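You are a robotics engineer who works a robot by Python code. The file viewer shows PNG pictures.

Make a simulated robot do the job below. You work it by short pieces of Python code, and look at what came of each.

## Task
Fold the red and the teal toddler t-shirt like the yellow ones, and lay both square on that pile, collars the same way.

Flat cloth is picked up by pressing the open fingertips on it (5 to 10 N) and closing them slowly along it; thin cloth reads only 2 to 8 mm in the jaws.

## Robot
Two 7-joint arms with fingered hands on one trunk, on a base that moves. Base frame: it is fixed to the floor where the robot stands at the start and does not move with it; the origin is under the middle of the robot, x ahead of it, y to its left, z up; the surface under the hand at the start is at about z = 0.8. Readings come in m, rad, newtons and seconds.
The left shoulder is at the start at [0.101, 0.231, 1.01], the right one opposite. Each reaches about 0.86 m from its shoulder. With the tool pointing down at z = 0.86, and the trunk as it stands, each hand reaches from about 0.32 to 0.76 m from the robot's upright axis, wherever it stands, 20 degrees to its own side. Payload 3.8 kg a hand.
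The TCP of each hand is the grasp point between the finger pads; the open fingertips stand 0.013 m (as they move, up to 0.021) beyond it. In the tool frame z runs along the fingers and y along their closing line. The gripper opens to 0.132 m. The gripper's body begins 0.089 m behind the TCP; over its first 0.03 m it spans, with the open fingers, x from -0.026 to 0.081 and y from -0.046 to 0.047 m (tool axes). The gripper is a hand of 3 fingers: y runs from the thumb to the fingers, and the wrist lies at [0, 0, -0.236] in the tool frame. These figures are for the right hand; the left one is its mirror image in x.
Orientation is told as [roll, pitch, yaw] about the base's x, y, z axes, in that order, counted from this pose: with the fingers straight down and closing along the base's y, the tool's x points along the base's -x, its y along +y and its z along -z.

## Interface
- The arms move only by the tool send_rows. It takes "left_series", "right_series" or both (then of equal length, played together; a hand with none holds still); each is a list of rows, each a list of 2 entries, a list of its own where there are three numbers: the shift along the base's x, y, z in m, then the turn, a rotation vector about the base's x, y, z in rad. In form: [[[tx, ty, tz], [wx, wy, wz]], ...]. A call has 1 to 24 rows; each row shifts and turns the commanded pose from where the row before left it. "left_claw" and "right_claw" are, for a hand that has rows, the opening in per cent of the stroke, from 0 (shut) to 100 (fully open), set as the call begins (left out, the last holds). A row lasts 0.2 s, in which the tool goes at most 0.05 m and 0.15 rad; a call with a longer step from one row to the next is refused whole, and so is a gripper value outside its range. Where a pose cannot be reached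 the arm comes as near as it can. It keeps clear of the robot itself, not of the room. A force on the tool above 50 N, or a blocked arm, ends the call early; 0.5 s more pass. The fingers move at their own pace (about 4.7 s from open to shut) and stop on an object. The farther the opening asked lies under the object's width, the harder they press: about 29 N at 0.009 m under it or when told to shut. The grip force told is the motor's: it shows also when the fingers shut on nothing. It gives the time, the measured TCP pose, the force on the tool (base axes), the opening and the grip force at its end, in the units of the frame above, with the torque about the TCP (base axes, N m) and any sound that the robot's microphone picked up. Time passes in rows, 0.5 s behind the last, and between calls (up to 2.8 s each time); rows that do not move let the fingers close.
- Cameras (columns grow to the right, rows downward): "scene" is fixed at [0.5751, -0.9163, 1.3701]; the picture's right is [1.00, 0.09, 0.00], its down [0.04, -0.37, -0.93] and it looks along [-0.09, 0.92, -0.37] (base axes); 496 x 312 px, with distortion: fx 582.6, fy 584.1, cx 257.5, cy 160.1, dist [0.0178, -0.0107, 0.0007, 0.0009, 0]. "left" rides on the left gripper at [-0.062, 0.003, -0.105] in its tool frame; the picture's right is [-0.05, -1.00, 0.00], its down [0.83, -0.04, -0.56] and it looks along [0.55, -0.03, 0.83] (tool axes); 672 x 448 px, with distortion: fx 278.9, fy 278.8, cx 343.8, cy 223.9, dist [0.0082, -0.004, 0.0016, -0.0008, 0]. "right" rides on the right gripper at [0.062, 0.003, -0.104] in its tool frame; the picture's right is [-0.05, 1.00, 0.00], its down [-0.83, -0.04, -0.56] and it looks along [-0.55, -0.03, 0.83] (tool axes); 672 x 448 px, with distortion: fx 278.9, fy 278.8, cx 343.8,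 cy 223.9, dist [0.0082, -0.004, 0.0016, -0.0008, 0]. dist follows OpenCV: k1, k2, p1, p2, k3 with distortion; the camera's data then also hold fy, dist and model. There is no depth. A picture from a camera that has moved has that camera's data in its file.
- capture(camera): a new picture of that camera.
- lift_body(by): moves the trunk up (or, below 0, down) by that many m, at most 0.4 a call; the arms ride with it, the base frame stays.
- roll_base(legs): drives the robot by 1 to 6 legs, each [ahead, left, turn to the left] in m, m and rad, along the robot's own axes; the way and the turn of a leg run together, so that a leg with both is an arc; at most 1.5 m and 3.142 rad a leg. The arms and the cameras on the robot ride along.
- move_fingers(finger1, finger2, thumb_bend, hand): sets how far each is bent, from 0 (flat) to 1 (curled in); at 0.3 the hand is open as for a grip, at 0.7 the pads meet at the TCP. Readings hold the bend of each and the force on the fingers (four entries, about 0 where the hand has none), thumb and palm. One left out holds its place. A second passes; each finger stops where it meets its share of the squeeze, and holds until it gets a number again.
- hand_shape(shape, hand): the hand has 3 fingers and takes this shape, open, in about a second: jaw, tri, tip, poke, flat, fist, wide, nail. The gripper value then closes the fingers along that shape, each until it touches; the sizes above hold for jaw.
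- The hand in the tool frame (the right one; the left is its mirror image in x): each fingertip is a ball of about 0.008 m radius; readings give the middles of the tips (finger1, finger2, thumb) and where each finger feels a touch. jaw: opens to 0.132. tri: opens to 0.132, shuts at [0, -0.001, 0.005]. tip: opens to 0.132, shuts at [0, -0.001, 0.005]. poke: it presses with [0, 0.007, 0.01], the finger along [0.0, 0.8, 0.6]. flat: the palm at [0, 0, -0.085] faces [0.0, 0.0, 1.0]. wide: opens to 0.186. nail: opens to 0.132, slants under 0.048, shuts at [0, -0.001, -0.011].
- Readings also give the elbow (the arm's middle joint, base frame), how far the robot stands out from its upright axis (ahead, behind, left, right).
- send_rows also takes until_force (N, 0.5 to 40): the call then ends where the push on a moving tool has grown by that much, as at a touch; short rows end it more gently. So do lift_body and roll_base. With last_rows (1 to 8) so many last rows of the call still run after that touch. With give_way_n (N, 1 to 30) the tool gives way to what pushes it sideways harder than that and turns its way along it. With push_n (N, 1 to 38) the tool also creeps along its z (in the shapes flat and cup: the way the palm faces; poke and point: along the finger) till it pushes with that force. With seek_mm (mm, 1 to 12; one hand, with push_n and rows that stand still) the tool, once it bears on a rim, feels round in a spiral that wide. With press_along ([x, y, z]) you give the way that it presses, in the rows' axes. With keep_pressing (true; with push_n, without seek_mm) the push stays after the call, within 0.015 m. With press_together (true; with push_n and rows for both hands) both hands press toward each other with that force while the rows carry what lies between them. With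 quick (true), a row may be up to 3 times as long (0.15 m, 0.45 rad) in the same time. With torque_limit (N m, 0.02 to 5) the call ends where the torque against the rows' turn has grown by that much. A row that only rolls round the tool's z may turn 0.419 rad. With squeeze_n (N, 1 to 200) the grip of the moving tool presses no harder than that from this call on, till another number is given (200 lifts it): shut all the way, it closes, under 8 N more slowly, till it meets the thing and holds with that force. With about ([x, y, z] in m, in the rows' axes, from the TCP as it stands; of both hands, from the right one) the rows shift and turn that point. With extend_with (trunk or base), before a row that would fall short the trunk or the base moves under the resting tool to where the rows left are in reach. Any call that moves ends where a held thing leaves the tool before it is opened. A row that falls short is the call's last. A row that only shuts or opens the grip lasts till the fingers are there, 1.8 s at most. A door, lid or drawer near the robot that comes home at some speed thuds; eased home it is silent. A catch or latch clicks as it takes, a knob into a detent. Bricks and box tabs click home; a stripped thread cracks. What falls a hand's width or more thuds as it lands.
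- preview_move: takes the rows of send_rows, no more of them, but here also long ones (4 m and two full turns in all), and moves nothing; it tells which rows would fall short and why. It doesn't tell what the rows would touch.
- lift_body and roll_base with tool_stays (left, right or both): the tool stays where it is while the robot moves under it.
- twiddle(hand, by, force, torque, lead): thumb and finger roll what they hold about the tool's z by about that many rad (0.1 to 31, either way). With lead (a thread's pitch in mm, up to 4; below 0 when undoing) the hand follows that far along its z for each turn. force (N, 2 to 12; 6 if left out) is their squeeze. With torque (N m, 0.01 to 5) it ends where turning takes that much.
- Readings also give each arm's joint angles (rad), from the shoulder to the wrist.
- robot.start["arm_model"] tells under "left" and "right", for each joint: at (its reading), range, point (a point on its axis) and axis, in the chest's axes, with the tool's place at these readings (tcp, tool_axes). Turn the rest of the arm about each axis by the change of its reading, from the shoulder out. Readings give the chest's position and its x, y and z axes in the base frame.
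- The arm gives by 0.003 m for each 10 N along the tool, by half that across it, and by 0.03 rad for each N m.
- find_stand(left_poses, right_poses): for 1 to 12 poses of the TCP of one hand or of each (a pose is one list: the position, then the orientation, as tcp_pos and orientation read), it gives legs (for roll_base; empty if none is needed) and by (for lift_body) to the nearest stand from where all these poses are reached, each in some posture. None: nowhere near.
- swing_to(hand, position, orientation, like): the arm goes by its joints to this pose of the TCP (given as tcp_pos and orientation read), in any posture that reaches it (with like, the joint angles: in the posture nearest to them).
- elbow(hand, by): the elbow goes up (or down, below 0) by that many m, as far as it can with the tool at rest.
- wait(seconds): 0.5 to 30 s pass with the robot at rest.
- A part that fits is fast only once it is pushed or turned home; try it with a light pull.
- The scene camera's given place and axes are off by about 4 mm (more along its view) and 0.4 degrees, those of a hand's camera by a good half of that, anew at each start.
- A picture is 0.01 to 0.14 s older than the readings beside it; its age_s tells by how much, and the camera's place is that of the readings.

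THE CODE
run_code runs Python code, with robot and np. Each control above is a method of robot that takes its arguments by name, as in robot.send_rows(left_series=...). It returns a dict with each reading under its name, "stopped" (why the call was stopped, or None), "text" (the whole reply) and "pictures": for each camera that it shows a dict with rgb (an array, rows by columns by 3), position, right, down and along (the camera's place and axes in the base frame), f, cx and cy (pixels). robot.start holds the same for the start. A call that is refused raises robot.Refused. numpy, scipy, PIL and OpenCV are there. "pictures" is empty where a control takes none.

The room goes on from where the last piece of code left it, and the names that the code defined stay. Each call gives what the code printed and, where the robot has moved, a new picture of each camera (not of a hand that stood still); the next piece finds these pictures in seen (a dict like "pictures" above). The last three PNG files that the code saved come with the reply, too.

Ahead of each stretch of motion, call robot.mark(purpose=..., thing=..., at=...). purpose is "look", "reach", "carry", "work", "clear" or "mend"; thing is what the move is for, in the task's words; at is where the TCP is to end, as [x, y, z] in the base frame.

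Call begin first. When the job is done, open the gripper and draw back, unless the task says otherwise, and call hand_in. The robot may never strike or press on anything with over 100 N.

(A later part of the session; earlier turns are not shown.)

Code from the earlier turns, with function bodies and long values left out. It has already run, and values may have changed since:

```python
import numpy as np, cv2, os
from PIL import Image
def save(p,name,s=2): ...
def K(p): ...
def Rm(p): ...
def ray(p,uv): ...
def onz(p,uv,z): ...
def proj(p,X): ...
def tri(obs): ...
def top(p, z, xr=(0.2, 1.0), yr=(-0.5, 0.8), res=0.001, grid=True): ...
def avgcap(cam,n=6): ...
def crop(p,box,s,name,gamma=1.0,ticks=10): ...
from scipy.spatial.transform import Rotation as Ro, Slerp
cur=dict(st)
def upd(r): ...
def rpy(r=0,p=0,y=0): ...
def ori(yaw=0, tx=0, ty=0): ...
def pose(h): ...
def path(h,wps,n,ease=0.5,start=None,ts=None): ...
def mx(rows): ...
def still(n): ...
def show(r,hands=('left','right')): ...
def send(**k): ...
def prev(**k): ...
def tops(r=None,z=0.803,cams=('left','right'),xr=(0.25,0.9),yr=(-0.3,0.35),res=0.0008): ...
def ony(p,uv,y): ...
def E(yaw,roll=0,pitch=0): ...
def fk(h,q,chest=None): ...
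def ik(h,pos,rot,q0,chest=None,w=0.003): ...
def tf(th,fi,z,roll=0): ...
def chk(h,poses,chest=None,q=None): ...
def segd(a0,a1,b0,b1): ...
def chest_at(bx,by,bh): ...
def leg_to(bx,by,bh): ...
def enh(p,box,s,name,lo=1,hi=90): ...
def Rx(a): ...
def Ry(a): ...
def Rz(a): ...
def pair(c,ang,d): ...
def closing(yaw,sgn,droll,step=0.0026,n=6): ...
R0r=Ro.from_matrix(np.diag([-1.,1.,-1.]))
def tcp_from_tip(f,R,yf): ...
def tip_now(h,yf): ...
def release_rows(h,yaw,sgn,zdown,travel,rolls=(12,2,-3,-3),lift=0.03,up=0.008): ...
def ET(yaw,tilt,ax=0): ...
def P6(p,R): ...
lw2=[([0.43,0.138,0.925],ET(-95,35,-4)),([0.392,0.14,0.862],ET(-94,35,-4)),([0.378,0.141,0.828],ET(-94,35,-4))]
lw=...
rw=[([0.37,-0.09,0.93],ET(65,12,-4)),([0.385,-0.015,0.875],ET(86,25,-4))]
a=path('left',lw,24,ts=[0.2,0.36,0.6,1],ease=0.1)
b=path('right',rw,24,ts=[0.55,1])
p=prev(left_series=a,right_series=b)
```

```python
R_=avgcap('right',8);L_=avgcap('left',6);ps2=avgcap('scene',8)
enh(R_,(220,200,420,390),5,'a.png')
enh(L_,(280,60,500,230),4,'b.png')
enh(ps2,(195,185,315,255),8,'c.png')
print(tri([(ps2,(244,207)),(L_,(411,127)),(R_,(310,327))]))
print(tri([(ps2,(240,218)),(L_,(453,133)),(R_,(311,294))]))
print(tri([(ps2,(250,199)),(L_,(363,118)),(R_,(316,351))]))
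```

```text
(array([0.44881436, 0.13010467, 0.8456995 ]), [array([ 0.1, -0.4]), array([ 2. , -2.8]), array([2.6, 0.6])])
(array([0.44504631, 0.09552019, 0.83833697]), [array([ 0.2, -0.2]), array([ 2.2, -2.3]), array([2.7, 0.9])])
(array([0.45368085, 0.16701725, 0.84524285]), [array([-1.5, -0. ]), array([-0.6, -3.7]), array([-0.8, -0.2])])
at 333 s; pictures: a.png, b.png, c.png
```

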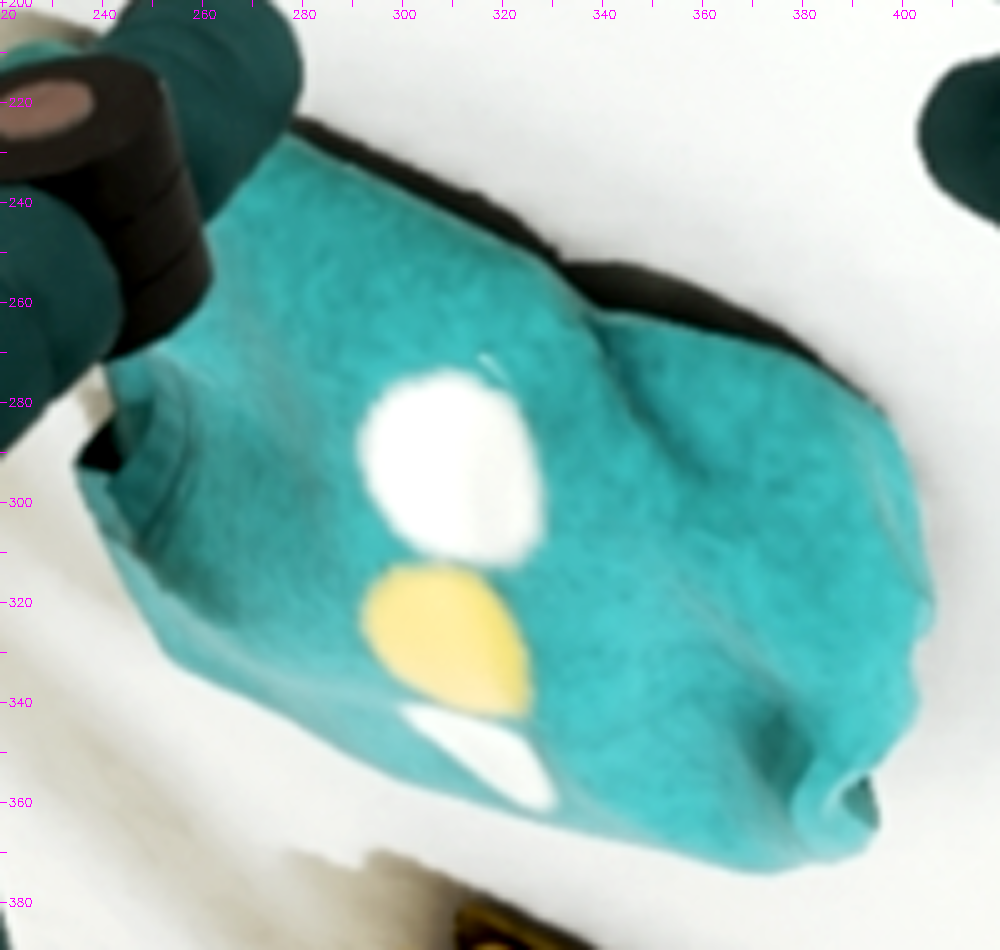

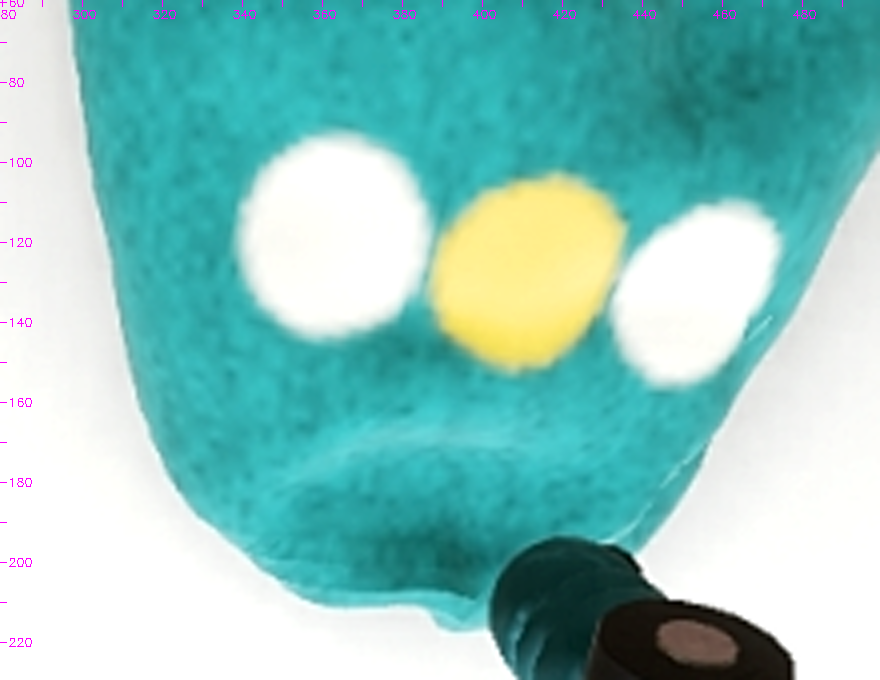

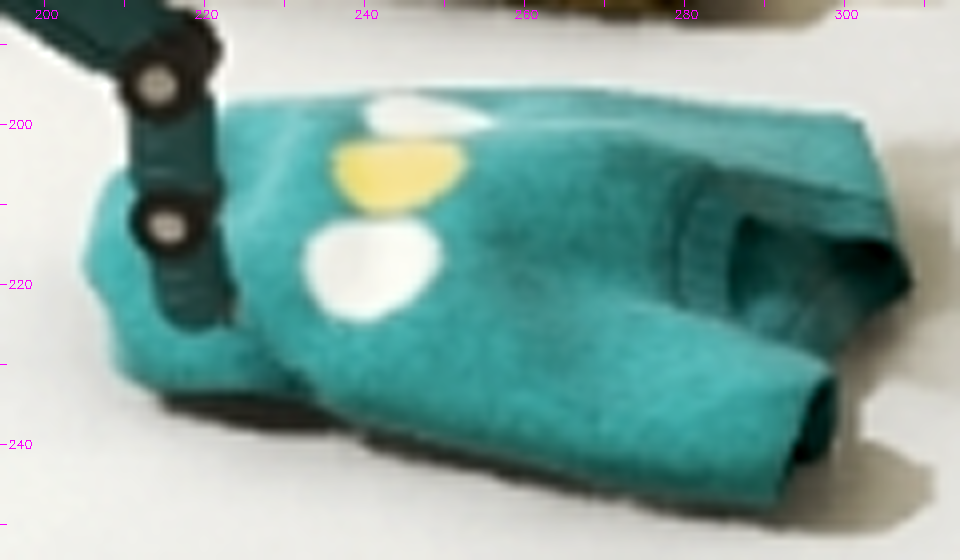

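```python
lw=[([0.385,0.205,0.915],E(35,-15,-3)),([0.362,0.207,0.868],E(62,-30))]
chk('left',lw+[([0.37,0.2,0.83],E(62,-32)),([0.395,0.185,0.818],E(62,-32))])
a=path('left',lw,13,ease=0.3)
print(mx(a));p=prev(left_series=a)
if 'every row' in p['text'] and mx(a)[1]<0.15:
    robot.mark(purpose='mend',thing='teal t-shirt, far fold corner',at=[0.362,0.207,0.868])
    r=send(left_series=a)
    L_=avgcap('left',6);R_=avgcap('right',4)
    enh(L_,(270,120,520,360),4,'a.png')
    Image.fromarray(top(L_,0.812,(0.3,0.64),(-0.02,0.3),0.0004)).save('b.png')
```

```text
left [0.385 0.205 0.915] q [ 2.32  1.3  -1.31  2.01 -1.27  1.41  0.09] err 0.0000 sw 0.383 elbow [0.17 0.49 1.1 ]
left [0.362 0.207 0.868] q [ 2.17  1.49 -1.3   2.39 -1.65  1.13  0.79] err 0.0001 sw 0.284 elbow [0.12 0.53 1.08]
left [0.37 0.2  0.83] q [ 2.07  1.45 -1.34  2.41 -1.83  1.06  0.87] err 0.0000 sw 0.278 elbow [0.13 0.53 1.06]
left [0.395 0.185 0.818] q [ 2.06  1.35 -1.36  2.33 -1.88  1.06  0.88] err 0.0000 sw 0.301 elbow [0.16 0.51 1.05]
(np.float64(0.0094), np.float64(0.106))
every row is in reach
left fingertips at the last pose, as now bent (base frame): [[0.341, 0.231, 0.846], [0.33, 0.21, 0.846], [0.393, 0.19, 0.884]]
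t 336.0 stopped None
left pos [0.3619, 0.2067, 0.8682] ori [-29.8, -0.2, 62.2] F [0.2, 0.9, 0.3] w 0.0583 g 0.0 ff [0.0, 0.0, 0.0, 0.0, 0.1, 0.1]
right pos [0.3853, -0.0155, 0.8754] ori [-25.0, 0.2, 85.8] F [1.1, -3.0, 0.4] w 0.0572 g 0.0 ff [0.0, 0.1, 0.0, 0.1, 0.1, 0.1]
at 336 s; pictures: scene, left, a.png, b.png
```

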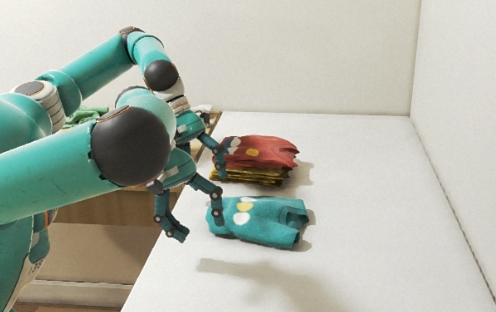

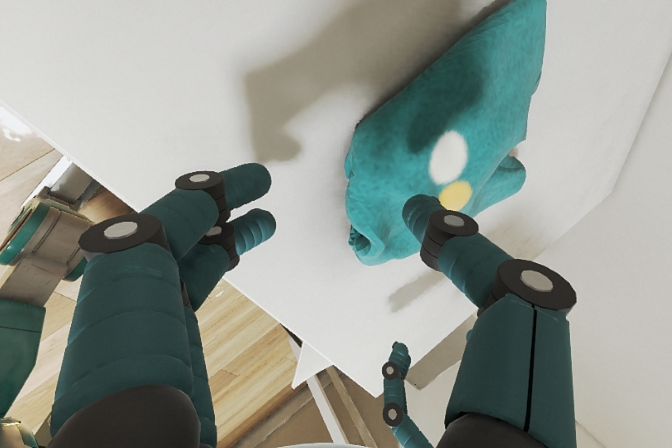

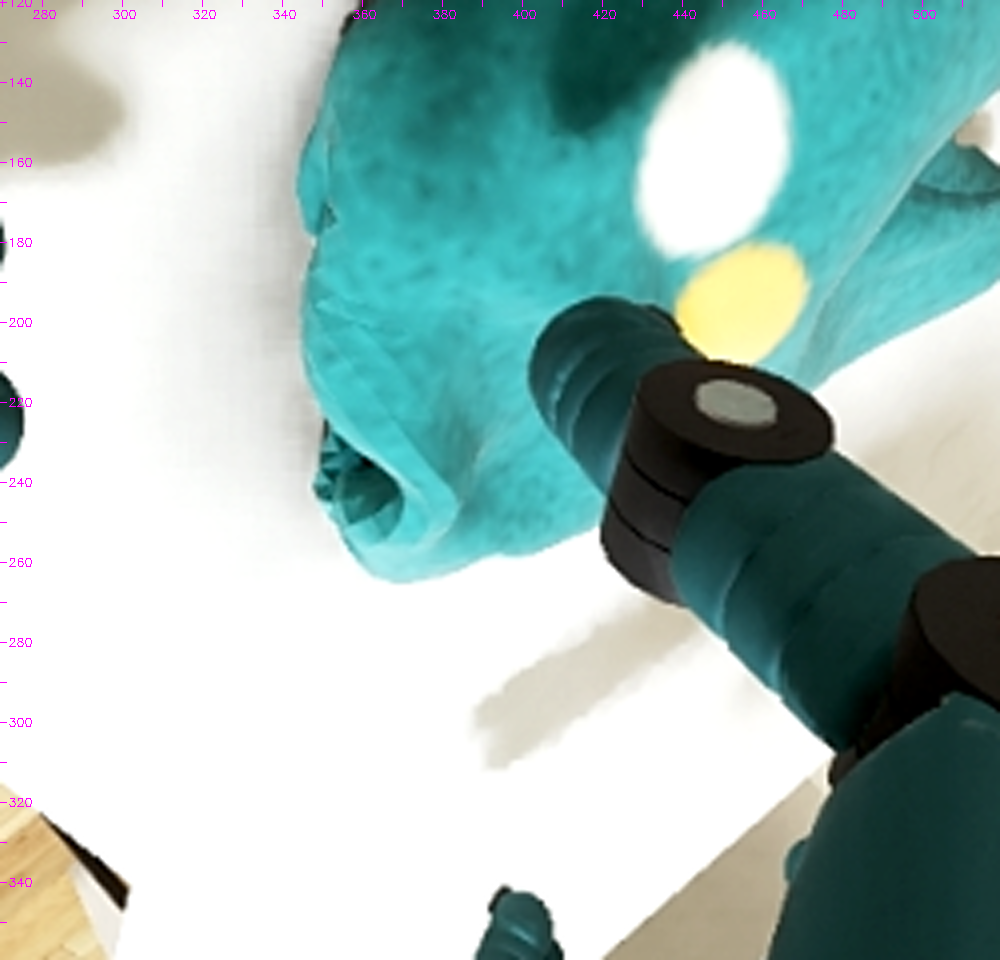

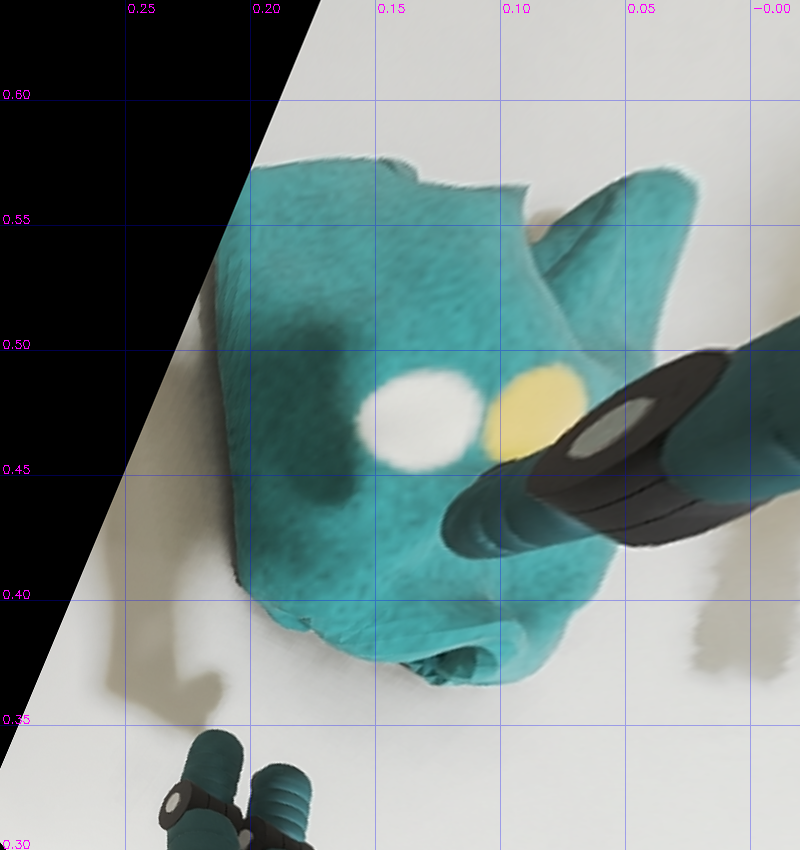

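```python
rw=[([0.363,0.058,0.866],E(114,-30))]
chk('right',rw+[([0.37,0.07,0.833],E(114,-32)),([0.40,0.09,0.82],E(114,-32))])
b=path('right',rw,7,ease=0.5)
print(mx(b));p=prev(right_series=b)
if 'every row' in p['text'] and mx(b)[1]<0.15:
    robot.mark(purpose='mend',thing='teal t-shirt, near fold corner',at=[0.363,0.058,0.866])
    r=send(right_series=b)
    R_=avgcap('right',6)
    enh(R_,(130,110,380,350),4,'a.png')
    Image.fromarray(top(R_,0.812,(0.3,0.64),(-0.02,0.3),0.0004)).save('b.png')
```

```text
right [0.363 0.058 0.866] q [ 2.44  0.97 -1.46  2.36  1.36 -1.44 -1.39] err 0.0000 sw 0.292 elbow [ 0.37 -0.26  1.12]
right [0.37  0.07  0.833] q [ 2.38  0.91 -1.52  2.35  1.21 -1.43 -1.33] err 0.0000 sw 0.293 elbow [ 0.38 -0.24  1.1 ]
right [0.4  0.09 0.82] q [ 2.34  0.87 -1.55  2.23  1.17 -1.38 -1.4 ] err 0.0000 sw 0.327 elbow [ 0.39 -0.23  1.09]
(np.float64(0.0141), np.float64(0.091))
every row is in reach
right fingertips at the last pose, as now bent (base frame): [[0.341, 0.035, 0.843], [0.332, 0.057, 0.844], [0.395, 0.072, 0.881]]
t 337.8 stopped None
left pos [0.3619, 0.2065, 0.868] ori [-29.7, -0.1, 62.1] F [0.2, 0.3, 0.2] w 0.0583 g 0.0 ff [0.1, 0.1, 0.1, 0.1, 0.0, 0.0]
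right pos [0.3628, 0.0587, 0.866] ori [-30.2, -0.2, 114.2] F [0.8, -3.3, 0.5] w 0.0572 g 0.2 ff [0.1, 0.0, 0.0, 0.1, 0.0, 0.0]
at 338 s; pictures: scene, right, a.png, b.png
```

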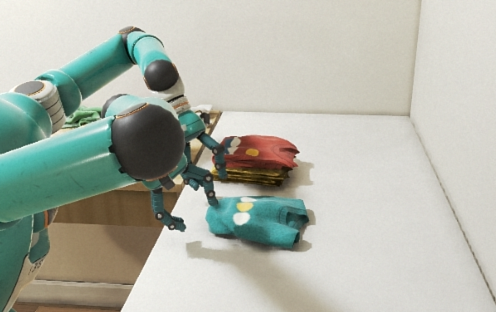

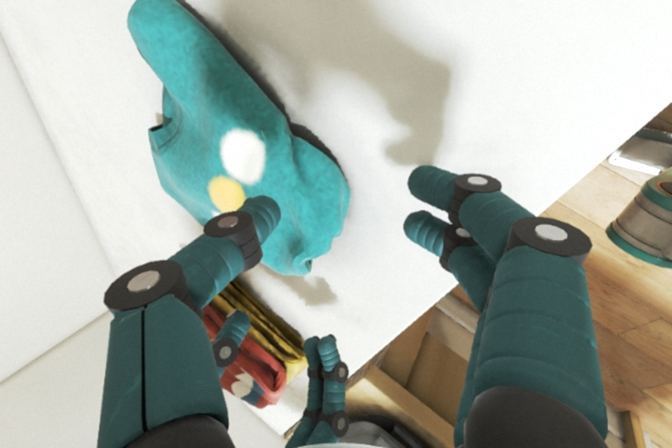

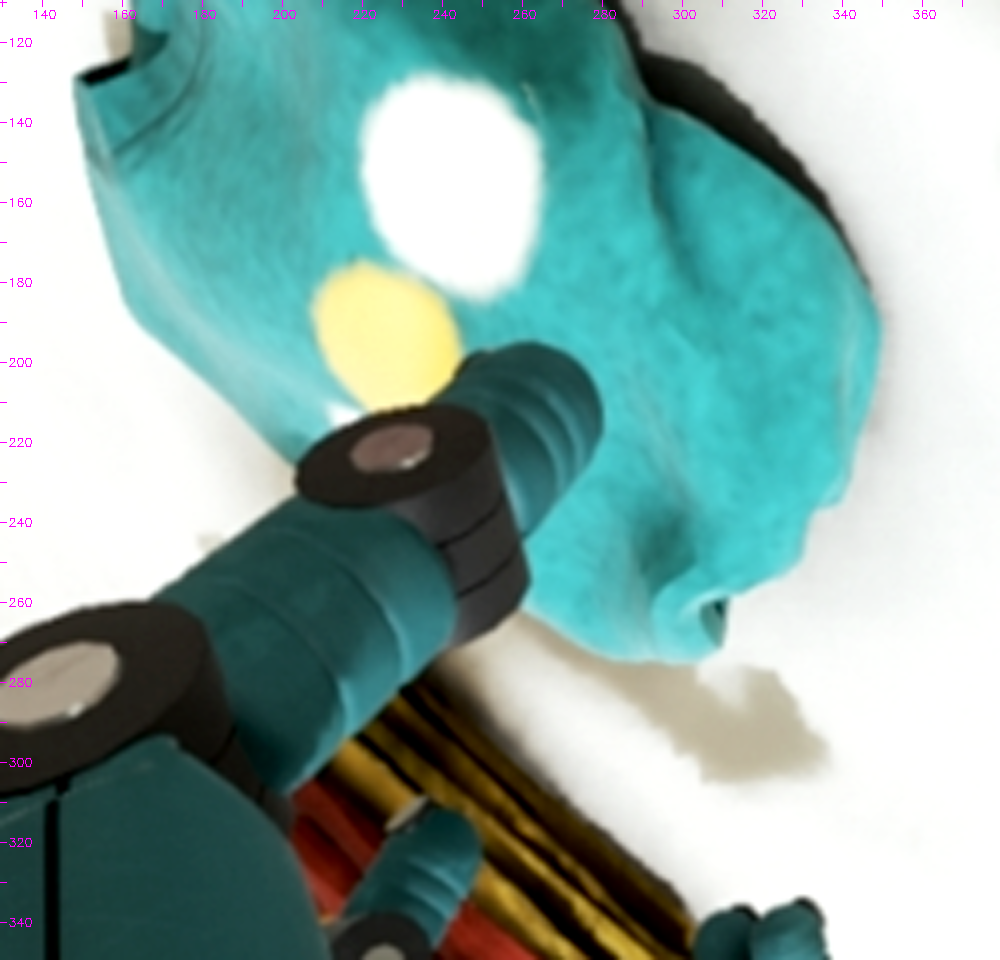

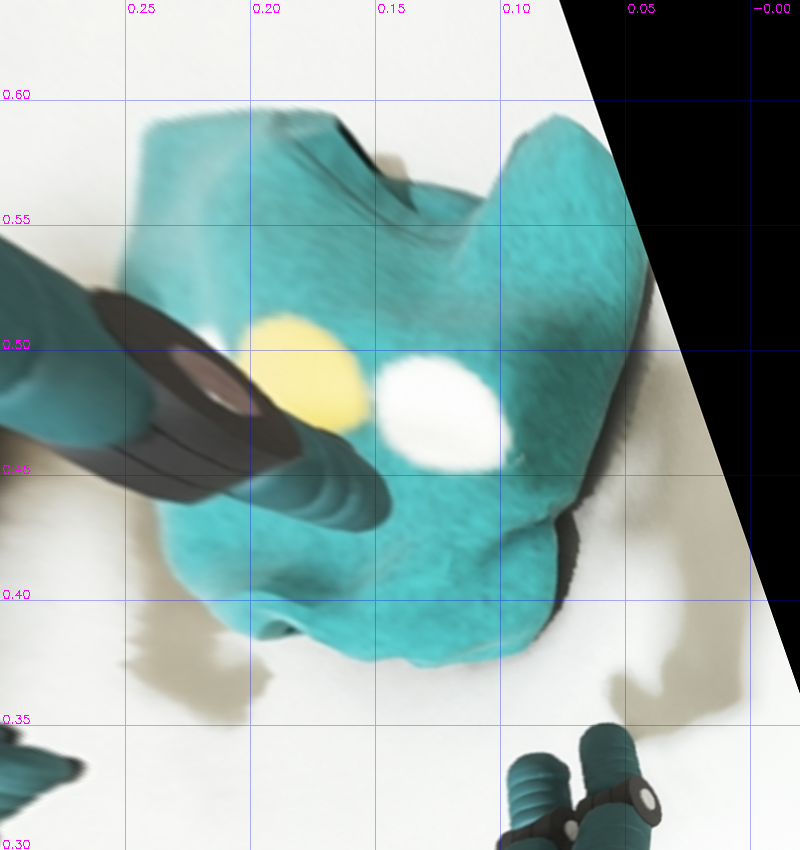

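```python
robot.mark(purpose='mend',thing='teal t-shirt, grip the far fold corner',at=[0.412,0.178,0.818])
a=path('left',[([0.386,0.192,0.836],E(62,-33))],5)
r=send(left_series=a)
r=send(left_series=[[[0,0,-0.0018],[0,0,0]]]*6,until_force=1.5)
if r['stopped']:
    u=np.array([np.cos(np.radians(-28)),np.sin(np.radians(-28)),0])
    a=[[(0.004*u+[0,0,0.0008]).tolist(),[0,0,0]]]+[[(0.0025*u+[0,0,-0.0014]).tolist(),[0,0,0]] for i in range(10)]+still(2)
    r=send(left_series=a,left_claw=0,squeeze_n=12);print(r['left_fingertips'])
L_=avgcap('left',4)
enh(L_,(250,100,480,330),4,'a.png')
```

```text
t 339.1 stopped None
left pos [0.386, 0.1921, 0.836] ori [-32.9, 0.1, 62.1] F [0.1, 0.4, 0.0] w 0.0583 g 0.1 ff [0.0, 0.1, 0.0, 0.0, 0.1, 0.0]
right pos [0.3629, 0.0584, 0.8659] ori [-30.1, -0.2, 114.2] F [0.9, -3.3, 0.5] w 0.0572 g 0.1 ff [0.0, 0.0, 0.1, 0.0, 0.0, 0.0]
t 340.5 stopped stopped in row 5 (left hand): the force on the tool changed by as much as was asked; the commanded pose now lies on the row's line, as far along as the tool got
left pos [0.3863, 0.1922, 0.8316] ori [-32.9, 0.1, 62.1] F [0.3, 0.3, 0.7] w 0.058 g 0.0 ff [0.1, 0.0, 0.0, 0.0, 0.1, 0.1]
right pos [0.3628, 0.0583, 0.8659] ori [-30.1, -0.2, 114.2] F [0.9, -3.3, 0.5] w 0.0572 g 0.0 ff [0.1, 0.1, 0.0, 0.1, 0.0, 0.1]
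t 343.6 stopped None
left pos [0.4117, 0.178, 0.8187] ori [-32.9, 0.1, 62.1] F [-0.2, 0.6, 1.6] w 0.0 g 12.0 ff [0.1, 0.1, 0.0, 0.0, 0.0, 0.0]
right pos [0.3628, 0.0583, 0.8659] ori [-30.1, -0.2, 114.2] F [0.8, -3.3, 0.5] w 0.0572 g 0.1 ff [0.1, 0.0, 0.0, 0.0, 0.0, 0.0]
[[-0.0117, 0.0069, 0.0053], [0.0124, 0.0055, 0.0057], [0.0001, -0.0095, 0.0068]]
at 344 s; pictures: scene, left, a.png
```

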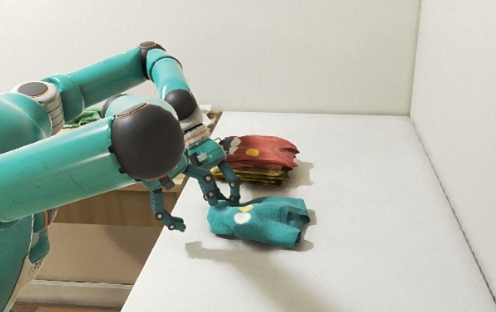

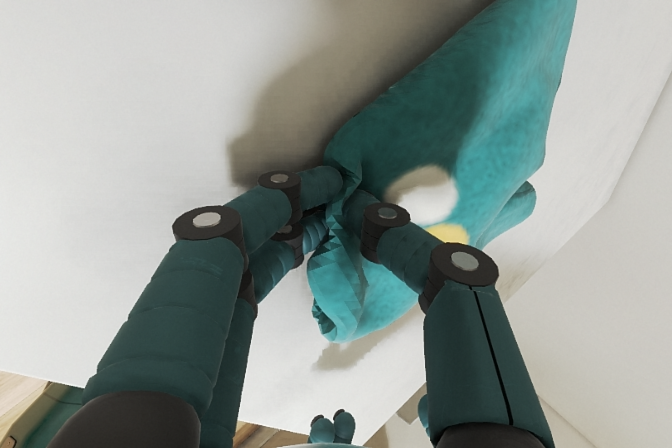

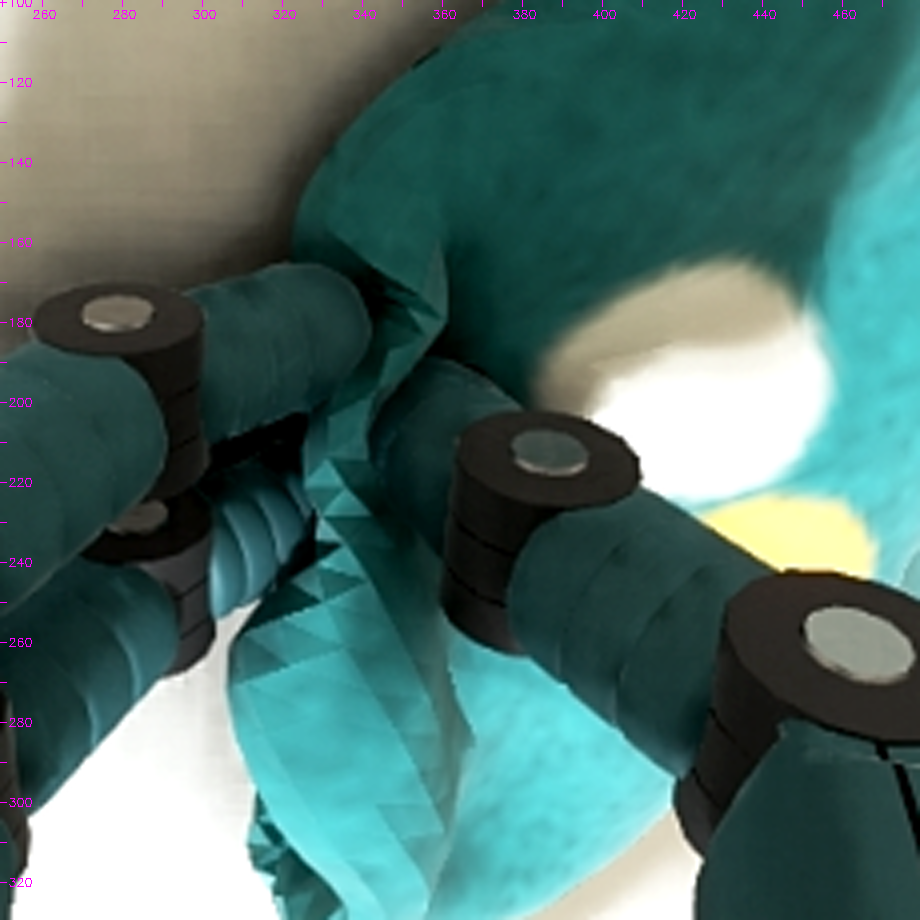

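```python
robot.mark(purpose='mend',thing='teal t-shirt, unroll the near corner',at=[0.395,0.238,0.897])
lw=[([0.408,0.19,0.868],E(70,-30)),([0.395,0.238,0.897],E(82,-26))]
chk('left',lw)
a=path('left',lw,10)
print(mx(a));p=prev(left_series=a)
if 'every row' in p['text']:
    r=send(left_series=a);print(r['left_fingertips'])
    L_=avgcap('left',4);R_=avgcap('right',6);ps2=avgcap('scene',6)
    enh(R_,(130,110,400,370),4,'a.png')
    enh(ps2,(195,160,325,260),8,'b.png')
    Image.fromarray(top(R_,0.812,(0.3,0.64),(-0.02,0.3),0.0004)).save('c.png')
```

```text
left [0.408 0.19  0.868] q [ 2.21  1.32 -1.35  2.25 -1.73  1.2   0.96] err 0.0000 sw 0.322 elbow [0.17 0.5  1.08]
left [0.395 0.238 0.897] q [ 2.28  1.41 -1.33  2.23 -1.6   1.34  1.04] err 0.0000 sw 0.327 elbow [0.14 0.51 1.1 ]
(np.float64(0.0137), np.float64(0.048))
every row is in reach
left fingertips at the last pose, as now bent (base frame): [[0.394, 0.25, 0.889], [0.391, 0.227, 0.888], [0.405, 0.237, 0.896]]
t 346.4 stopped None
left pos [0.3956, 0.2383, 0.8975] ori [-26.1, -0.3, 81.8] F [0.2, 0.3, -0.1] w 0.0 g 12.6 ff [0.1, 0.1, 0.1, 0.1, 0.0, 0.0]
right pos [0.3628, 0.0584, 0.8659] ori [-30.1, -0.2, 114.2] F [0.8, -3.1, 0.6] w 0.0572 g 0.2 ff [0.0, 0.0, 0.0, 0.1, 0.0, 0.1]
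[[-0.0118, 0.0062, 0.0054], [0.0124, 0.0055, 0.0057], [0.0001, -0.0095, 0.0068]]
at 346 s; pictures: scene, left, a.png, b.png, c.png
```

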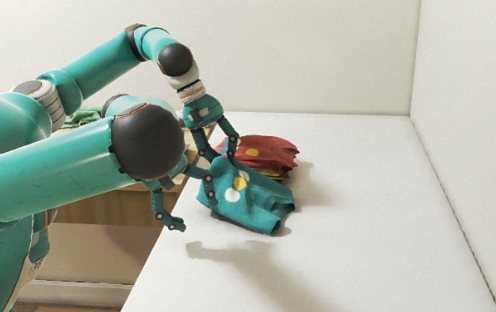

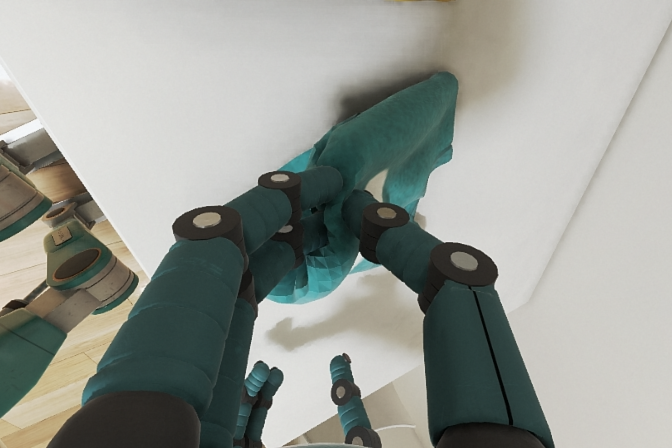

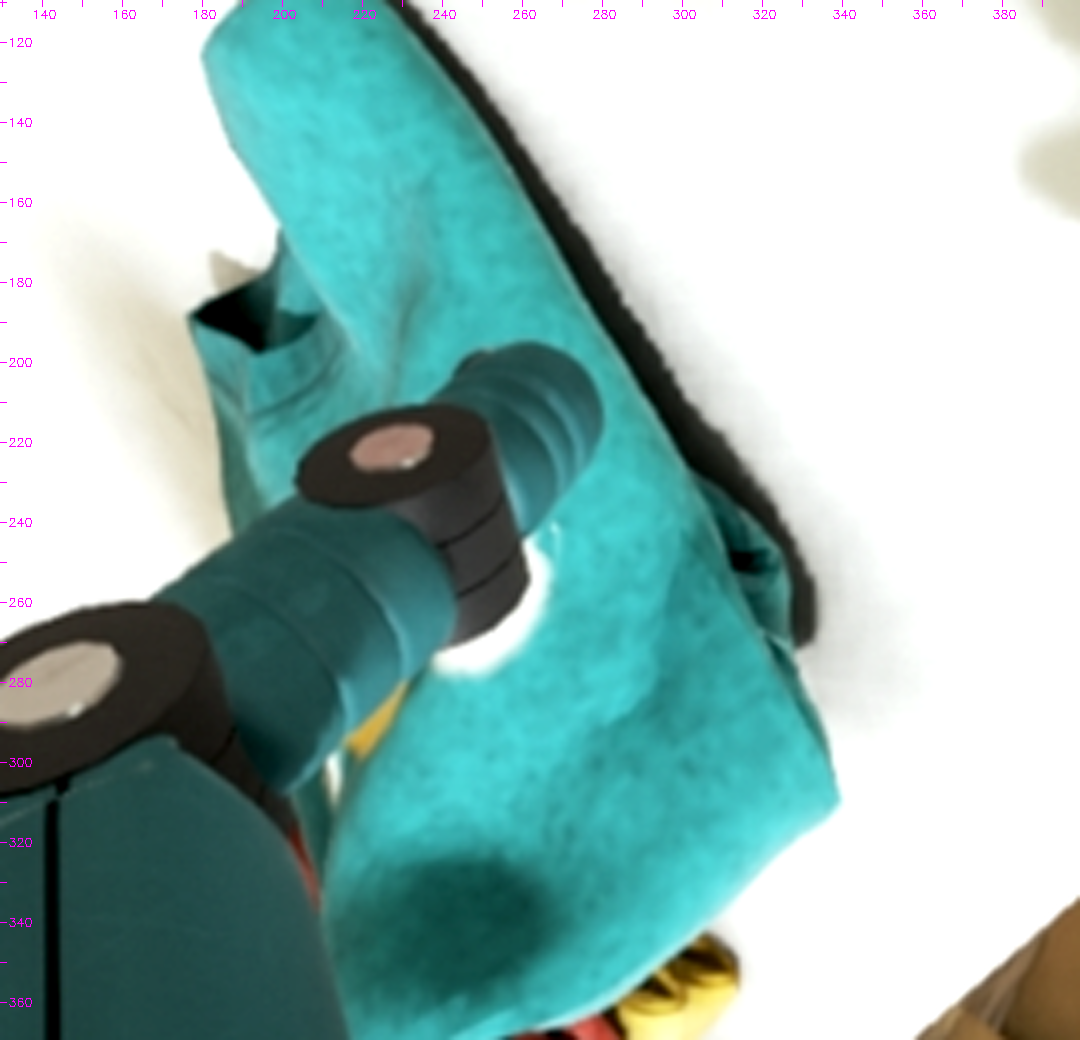

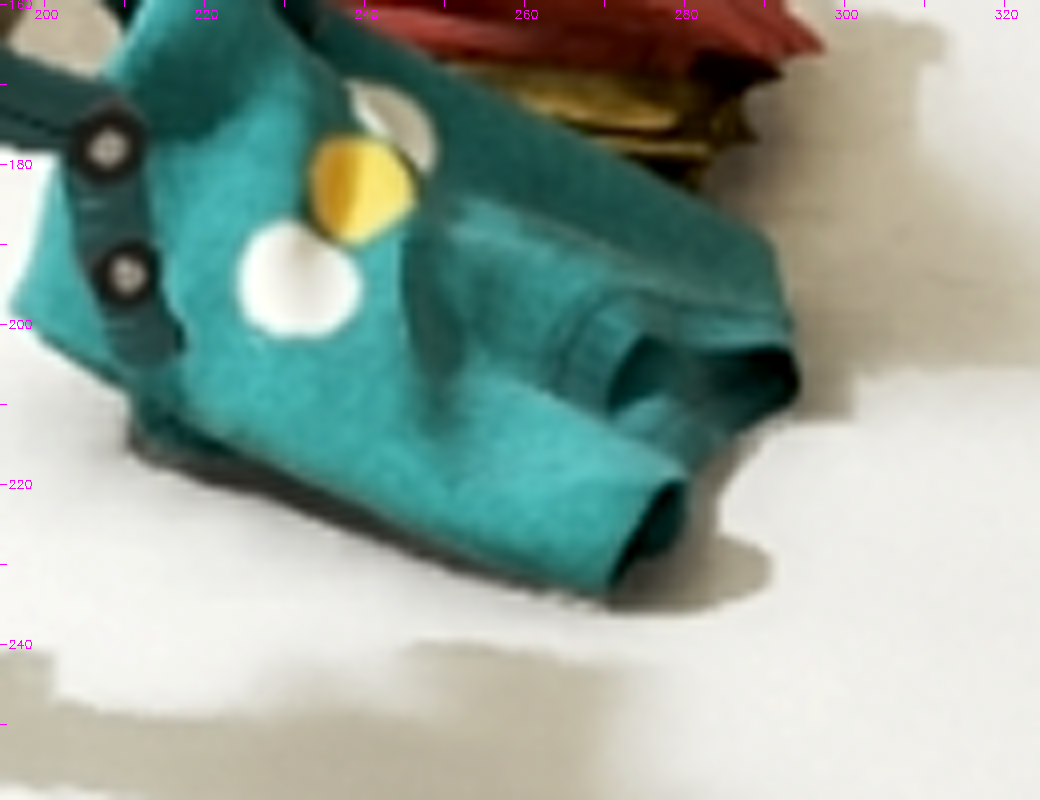

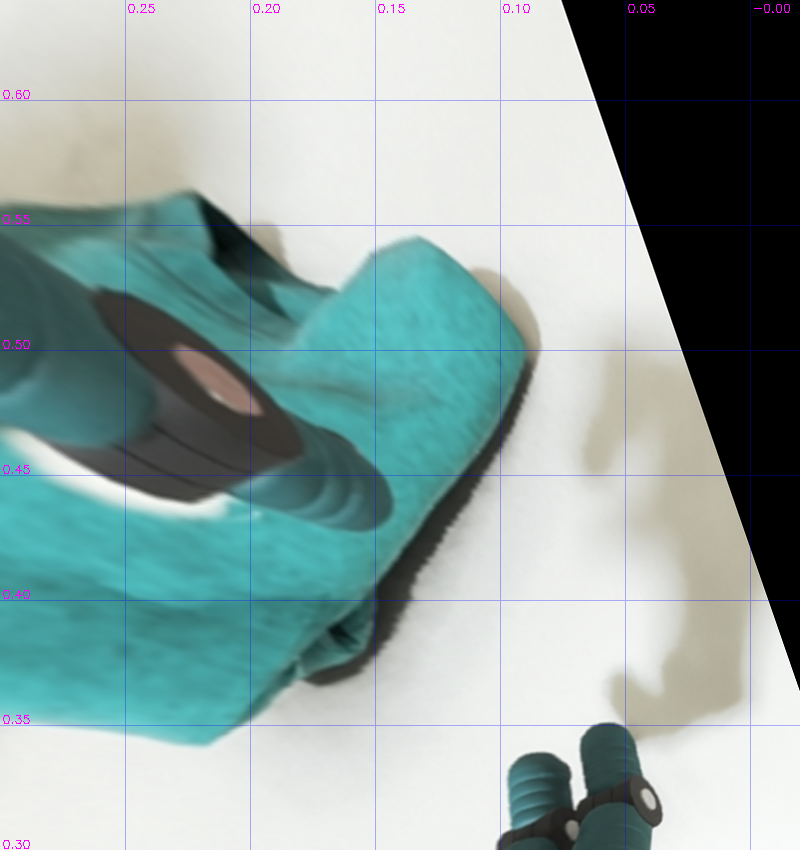

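```python
print('kink',tri([(ps2,(196,197)),(R_,(339,310))]))
print('corner',tri([(ps2,(211,213)),(R_,(329,271))]))
print('shoulder',tri([(ps2,(270,233)),(R_,(213,90))]))
print('white',tri([(ps2,(232,194)),(R_,(246,255))]))
enh(L_,(240,50,480,330),4,'a.png')
Image.fromarray(R_['rgb']).resize((1008,672),Image.LANCZOS).save('b.png')
enh(R_,(280,210,360,330),8,'c.png')
```

```text
kink (array([0.34201292, 0.17119427, 0.84160048]), [array([-0.2,  0.5]), array([-1.3,  0.8])])
corner (array([0.37000866, 0.1956416 , 0.79647458]), [array([ 0.5, -0.9]), array([ 2.1, -1.1])])
shoulder (array([0.50440168, 0.08335688, 0.8132374 ]), [array([-0.2,  0.5]), array([-1.4,  0.7])])
white (array([0.42047928, 0.15941158, 0.85827155]), [array([-0. ,  0.2]), array([-0.4,  0.4])])
at 346 s; pictures: a.png, b.png, c.png
```

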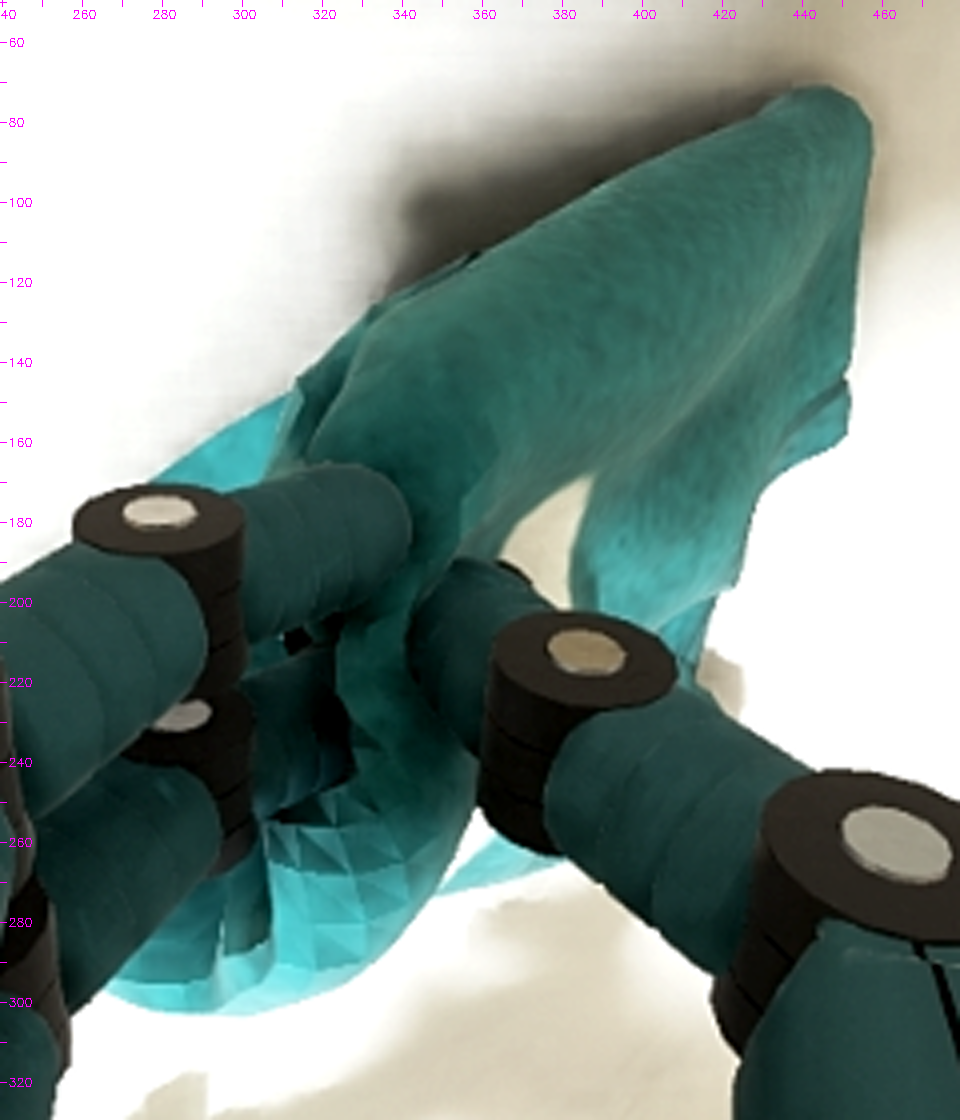

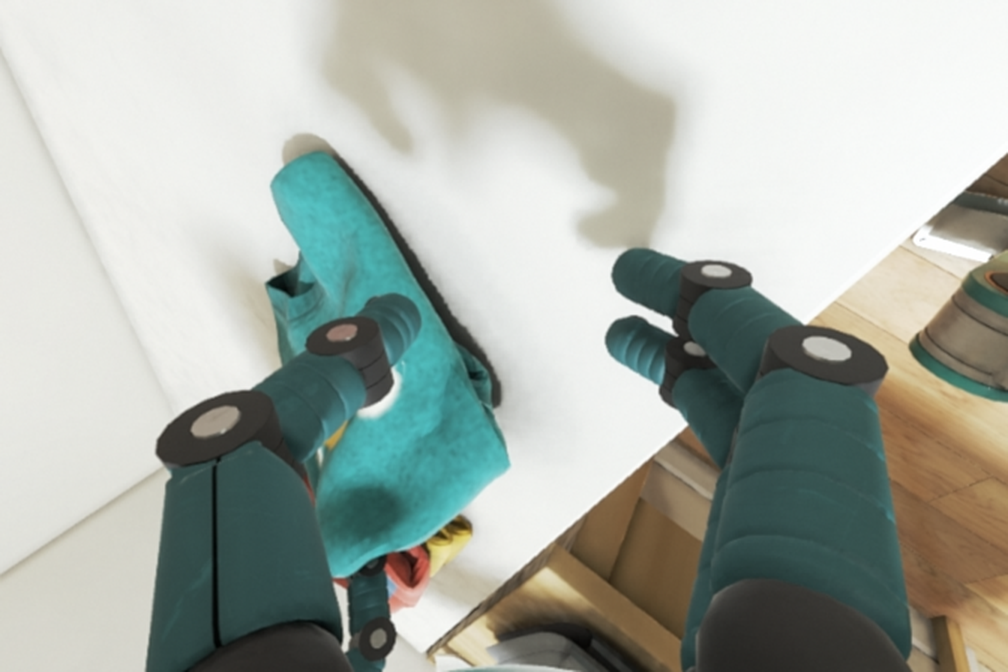

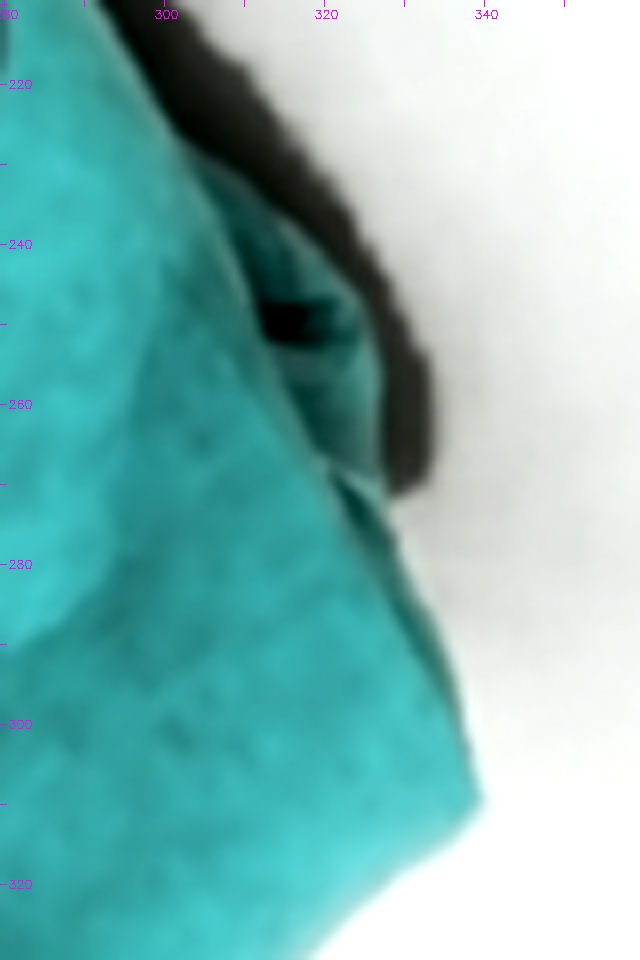

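```python
def match(pa,uva,pb,poly):
    best=None
    for i in range(len(poly)-1):
        for t in np.linspace(0,1,40):
            uv=np.array(poly[i])*(1-t)+np.array(poly[i+1])*t
            X,e=tri([(pa,uva),(pb,tuple(uv))]); s=np.abs(e).sum()
            if best is None or s<best[0]: best=(s,X,uv)
    return best
poly=[(339,310),(318,328),(300,346),(280,358),(255,366),(225,378)]
for uv in ((199,187),(202,178),(207,168)):
    s,X,q=match(ps2,uv,R_,poly);print(uv,round(s,1),X.round(3),q.round(0))
poly=[(339,310),(320,268),(302,226),(280,190),(255,150)]
for uv in ((204,204),(216,211),(230,218)):
    s,X,q=match(ps2,uv,R_,poly);print(uv,round(s,1),X.round(3),q.round(0))
def rotv(v,deg): v=np.array(v,float);return Ro.from_rotvec(v/np.linalg.norm(v)*np.radians(deg))
for yaw,bank in ((70,25),(80,25),(80,35)):
    u=np.array([np.sin(np.radians(yaw)),-np.cos(np.radians(yaw)),0])
    Rg=rotv(u,bank)*E(yaw,-35); M=(Rg*R0r).as_matrix()
    print(yaw,bank,'x',M[:,0].round(2),'y',M[:,1].round(2),'z',M[:,2].round(2))
    A=chk('right',[([0.34,0.165,0.865],Rg),([0.37,0.175,0.853],Rg)]);print(A[0][5].round(3))
print(fk('left',np.array(cur['left_joint angles']))[2][5].round(3))
```

```text
(199, 187) 0.0 [0.347 0.183 0.861] [314. 332.]
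(202, 178) 0.0 [0.352 0.193 0.877] [293. 350.]
(207, 168) 0.1 [0.366 0.184 0.904] [253. 367.]
(204, 204) 0.0 [0.369 0.121 0.853] [317. 262.]
(216, 211) 0.0 [0.388 0.147 0.825] [310. 244.]
(230, 218) 0.0 [0.403 0.245 0.758] [315. 256.]
70 25 x [-0.31 -0.85 -0.42] y [-0.69  0.51 -0.52] z [ 0.66  0.13 -0.74]
right [0.34  0.165 0.865] q [ 2.46  0.46 -1.46  2.09  1.2  -1.73 -0.31] err 0.0001 sw 0.364 elbow [ 0.36 -0.1   1.11]
right [0.37  0.175 0.853] q [ 2.43  0.48 -1.5   2.01  1.14 -1.67 -0.38] err 0.0000 sw 0.382 elbow [ 0.37 -0.1   1.1 ]
[0.185 0.134 1.041]
80 25 x [-0.16 -0.89 -0.42] y [-0.76  0.38 -0.52] z [ 0.62  0.24 -0.74]
right [0.34  0.165 0.865] q [ 2.42  0.54 -1.44  2.17  1.12 -1.66 -0.45] err 0.0001 sw 0.341 elbow [ 0.37 -0.12  1.1 ]
right [0.37  0.175 0.853] q [ 2.39  0.56 -1.47  2.1   1.06 -1.6  -0.53] err 0.0000 sw 0.361 elbow [ 0.38 -0.13  1.09]
[0.192 0.108 1.041]
80 35 x [-0.14 -0.81 -0.57] y [-0.75  0.47 -0.47] z [ 0.65  0.36 -0.67]
right [0.34  0.165 0.865] q [ 2.3   0.57 -1.39  2.29  0.91 -1.7  -0.36] err 0.0001 sw 0.311 elbow [ 0.39 -0.14  1.06]
right [0.37  0.175 0.853] q [ 2.27  0.6  -1.43  2.21  0.86 -1.62 -0.43] err 0.0000 sw 0.332 elbow [ 0.39 -0.15  1.06]
[0.187 0.079 1.024]
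[0.292 0.253 1.11 ]
at 346 s; pictures: none, as the robot has not moved
```

```python
def frame_xz(x,z):
    z=np.array(z,float);z/=np.linalg.norm(z);x=np.array(x,float);x-=z*(x@z);x/=np.linalg.norm(x)
    return Ro.from_matrix(np.c_[x,np.cross(z,x),z])*R0r.inv()
Rg=frame_xz([-0.22,-0.66,-0.72],[0.77,0.22,-0.60]);M=(Rg*R0r).as_matrix();print(M.round(2),Rg.as_euler('xyz',degrees=True).round(1))
Pg=np.array([0.364,0.182,0.8535]); Ppre=Pg-0.03*np.array([0.9,0.1,-0.42])
A=chk('right',[(Ppre,Rg),(Pg,Rg)]);print(A[0][5].round(3))
for nm,q in (('f1',[0.012,0.037,0.005]),('f2',[-0.012,0.037,0.005]),('th',[0,-0.038,0.004]),('cam',[0.085,0,-0.104])):
    print(nm,(Ppre+M@q).round(3),(Pg+M@q).round(3))
b=path('right',[([0.335,0.12,0.872],Slerp([0,1],Ro.concatenate([pose('right')[1],Rg]))(0.7)),(Ppre,Rg)],12)
print(mx(b));p=prev(right_series=b)
```

```text
[[-0.31 -0.56  0.77]
 [-0.69  0.69  0.22]
 [-0.65 -0.46 -0.6 ]] [-37.6 -40.8  65.7]
right [0.337 0.179 0.866] q [ 2.34  0.38 -1.43  2.15  0.9  -1.93 -0.07] err 0.0001 sw 0.347 elbow [ 0.37 -0.08  1.06]
right [0.364 0.182 0.854] q [ 2.31  0.42 -1.47  2.11  0.85 -1.85 -0.12] err 0.0000 sw 0.357 elbow [ 0.37 -0.09  1.05]
[0.155 0.127 1.008]
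f1 [0.316 0.197 0.838] [0.343 0.2   0.826]
f2 [0.324 0.214 0.854] [0.351 0.217 0.841]
th [0.361 0.154 0.881] [0.388 0.157 0.869]
cam [0.23  0.098 0.873] [0.257 0.101 0.86 ]
(np.float64(0.0166), np.float64(0.121))
every row is in reach
right fingertips at the last pose, as now bent (base frame): [[0.316, 0.197, 0.838], [0.325, 0.213, 0.854], [0.361, 0.153, 0.881]]
at 346 s; pictures: scene
```

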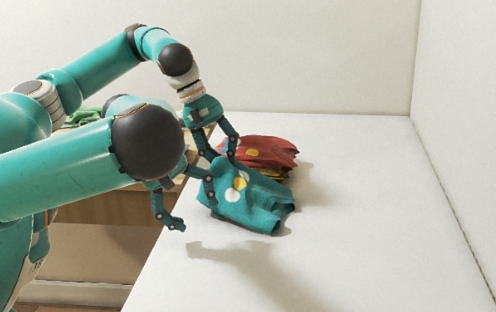

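```python
robot.mark(purpose='mend',thing='teal t-shirt, grip the near fold corner',at=Pg.round(3).tolist())
r=send(right_series=b)
R_=avgcap('right',5);L_=avgcap('left',4);ps2=avgcap('scene',4)
enh(R_,(180,80,480,360),3,'a.png')
enh(L_,(180,130,420,400),3,'b.png')
enh(ps2,(165,140,305,250),7,'c.png')
```

```text
t 349.3 stopped None
left pos [0.3954, 0.2381, 0.8967] ori [-26.1, -0.3, 81.8] F [0.1, 0.2, 0.1] w 0.0 g 12.0 ff [0.1, 0.1, 0.0, 0.0, 0.1, 0.1]
right pos [0.3369, 0.1786, 0.8659] ori [-37.9, -40.8, 65.8] F [1.7, -6.0, 1.0] w 0.0572 g 0.0 ff [0.0, 0.0, 0.1, 0.0, 0.0, 0.0]
at 350 s; pictures: scene, right, a.png, b.png, c.png
```

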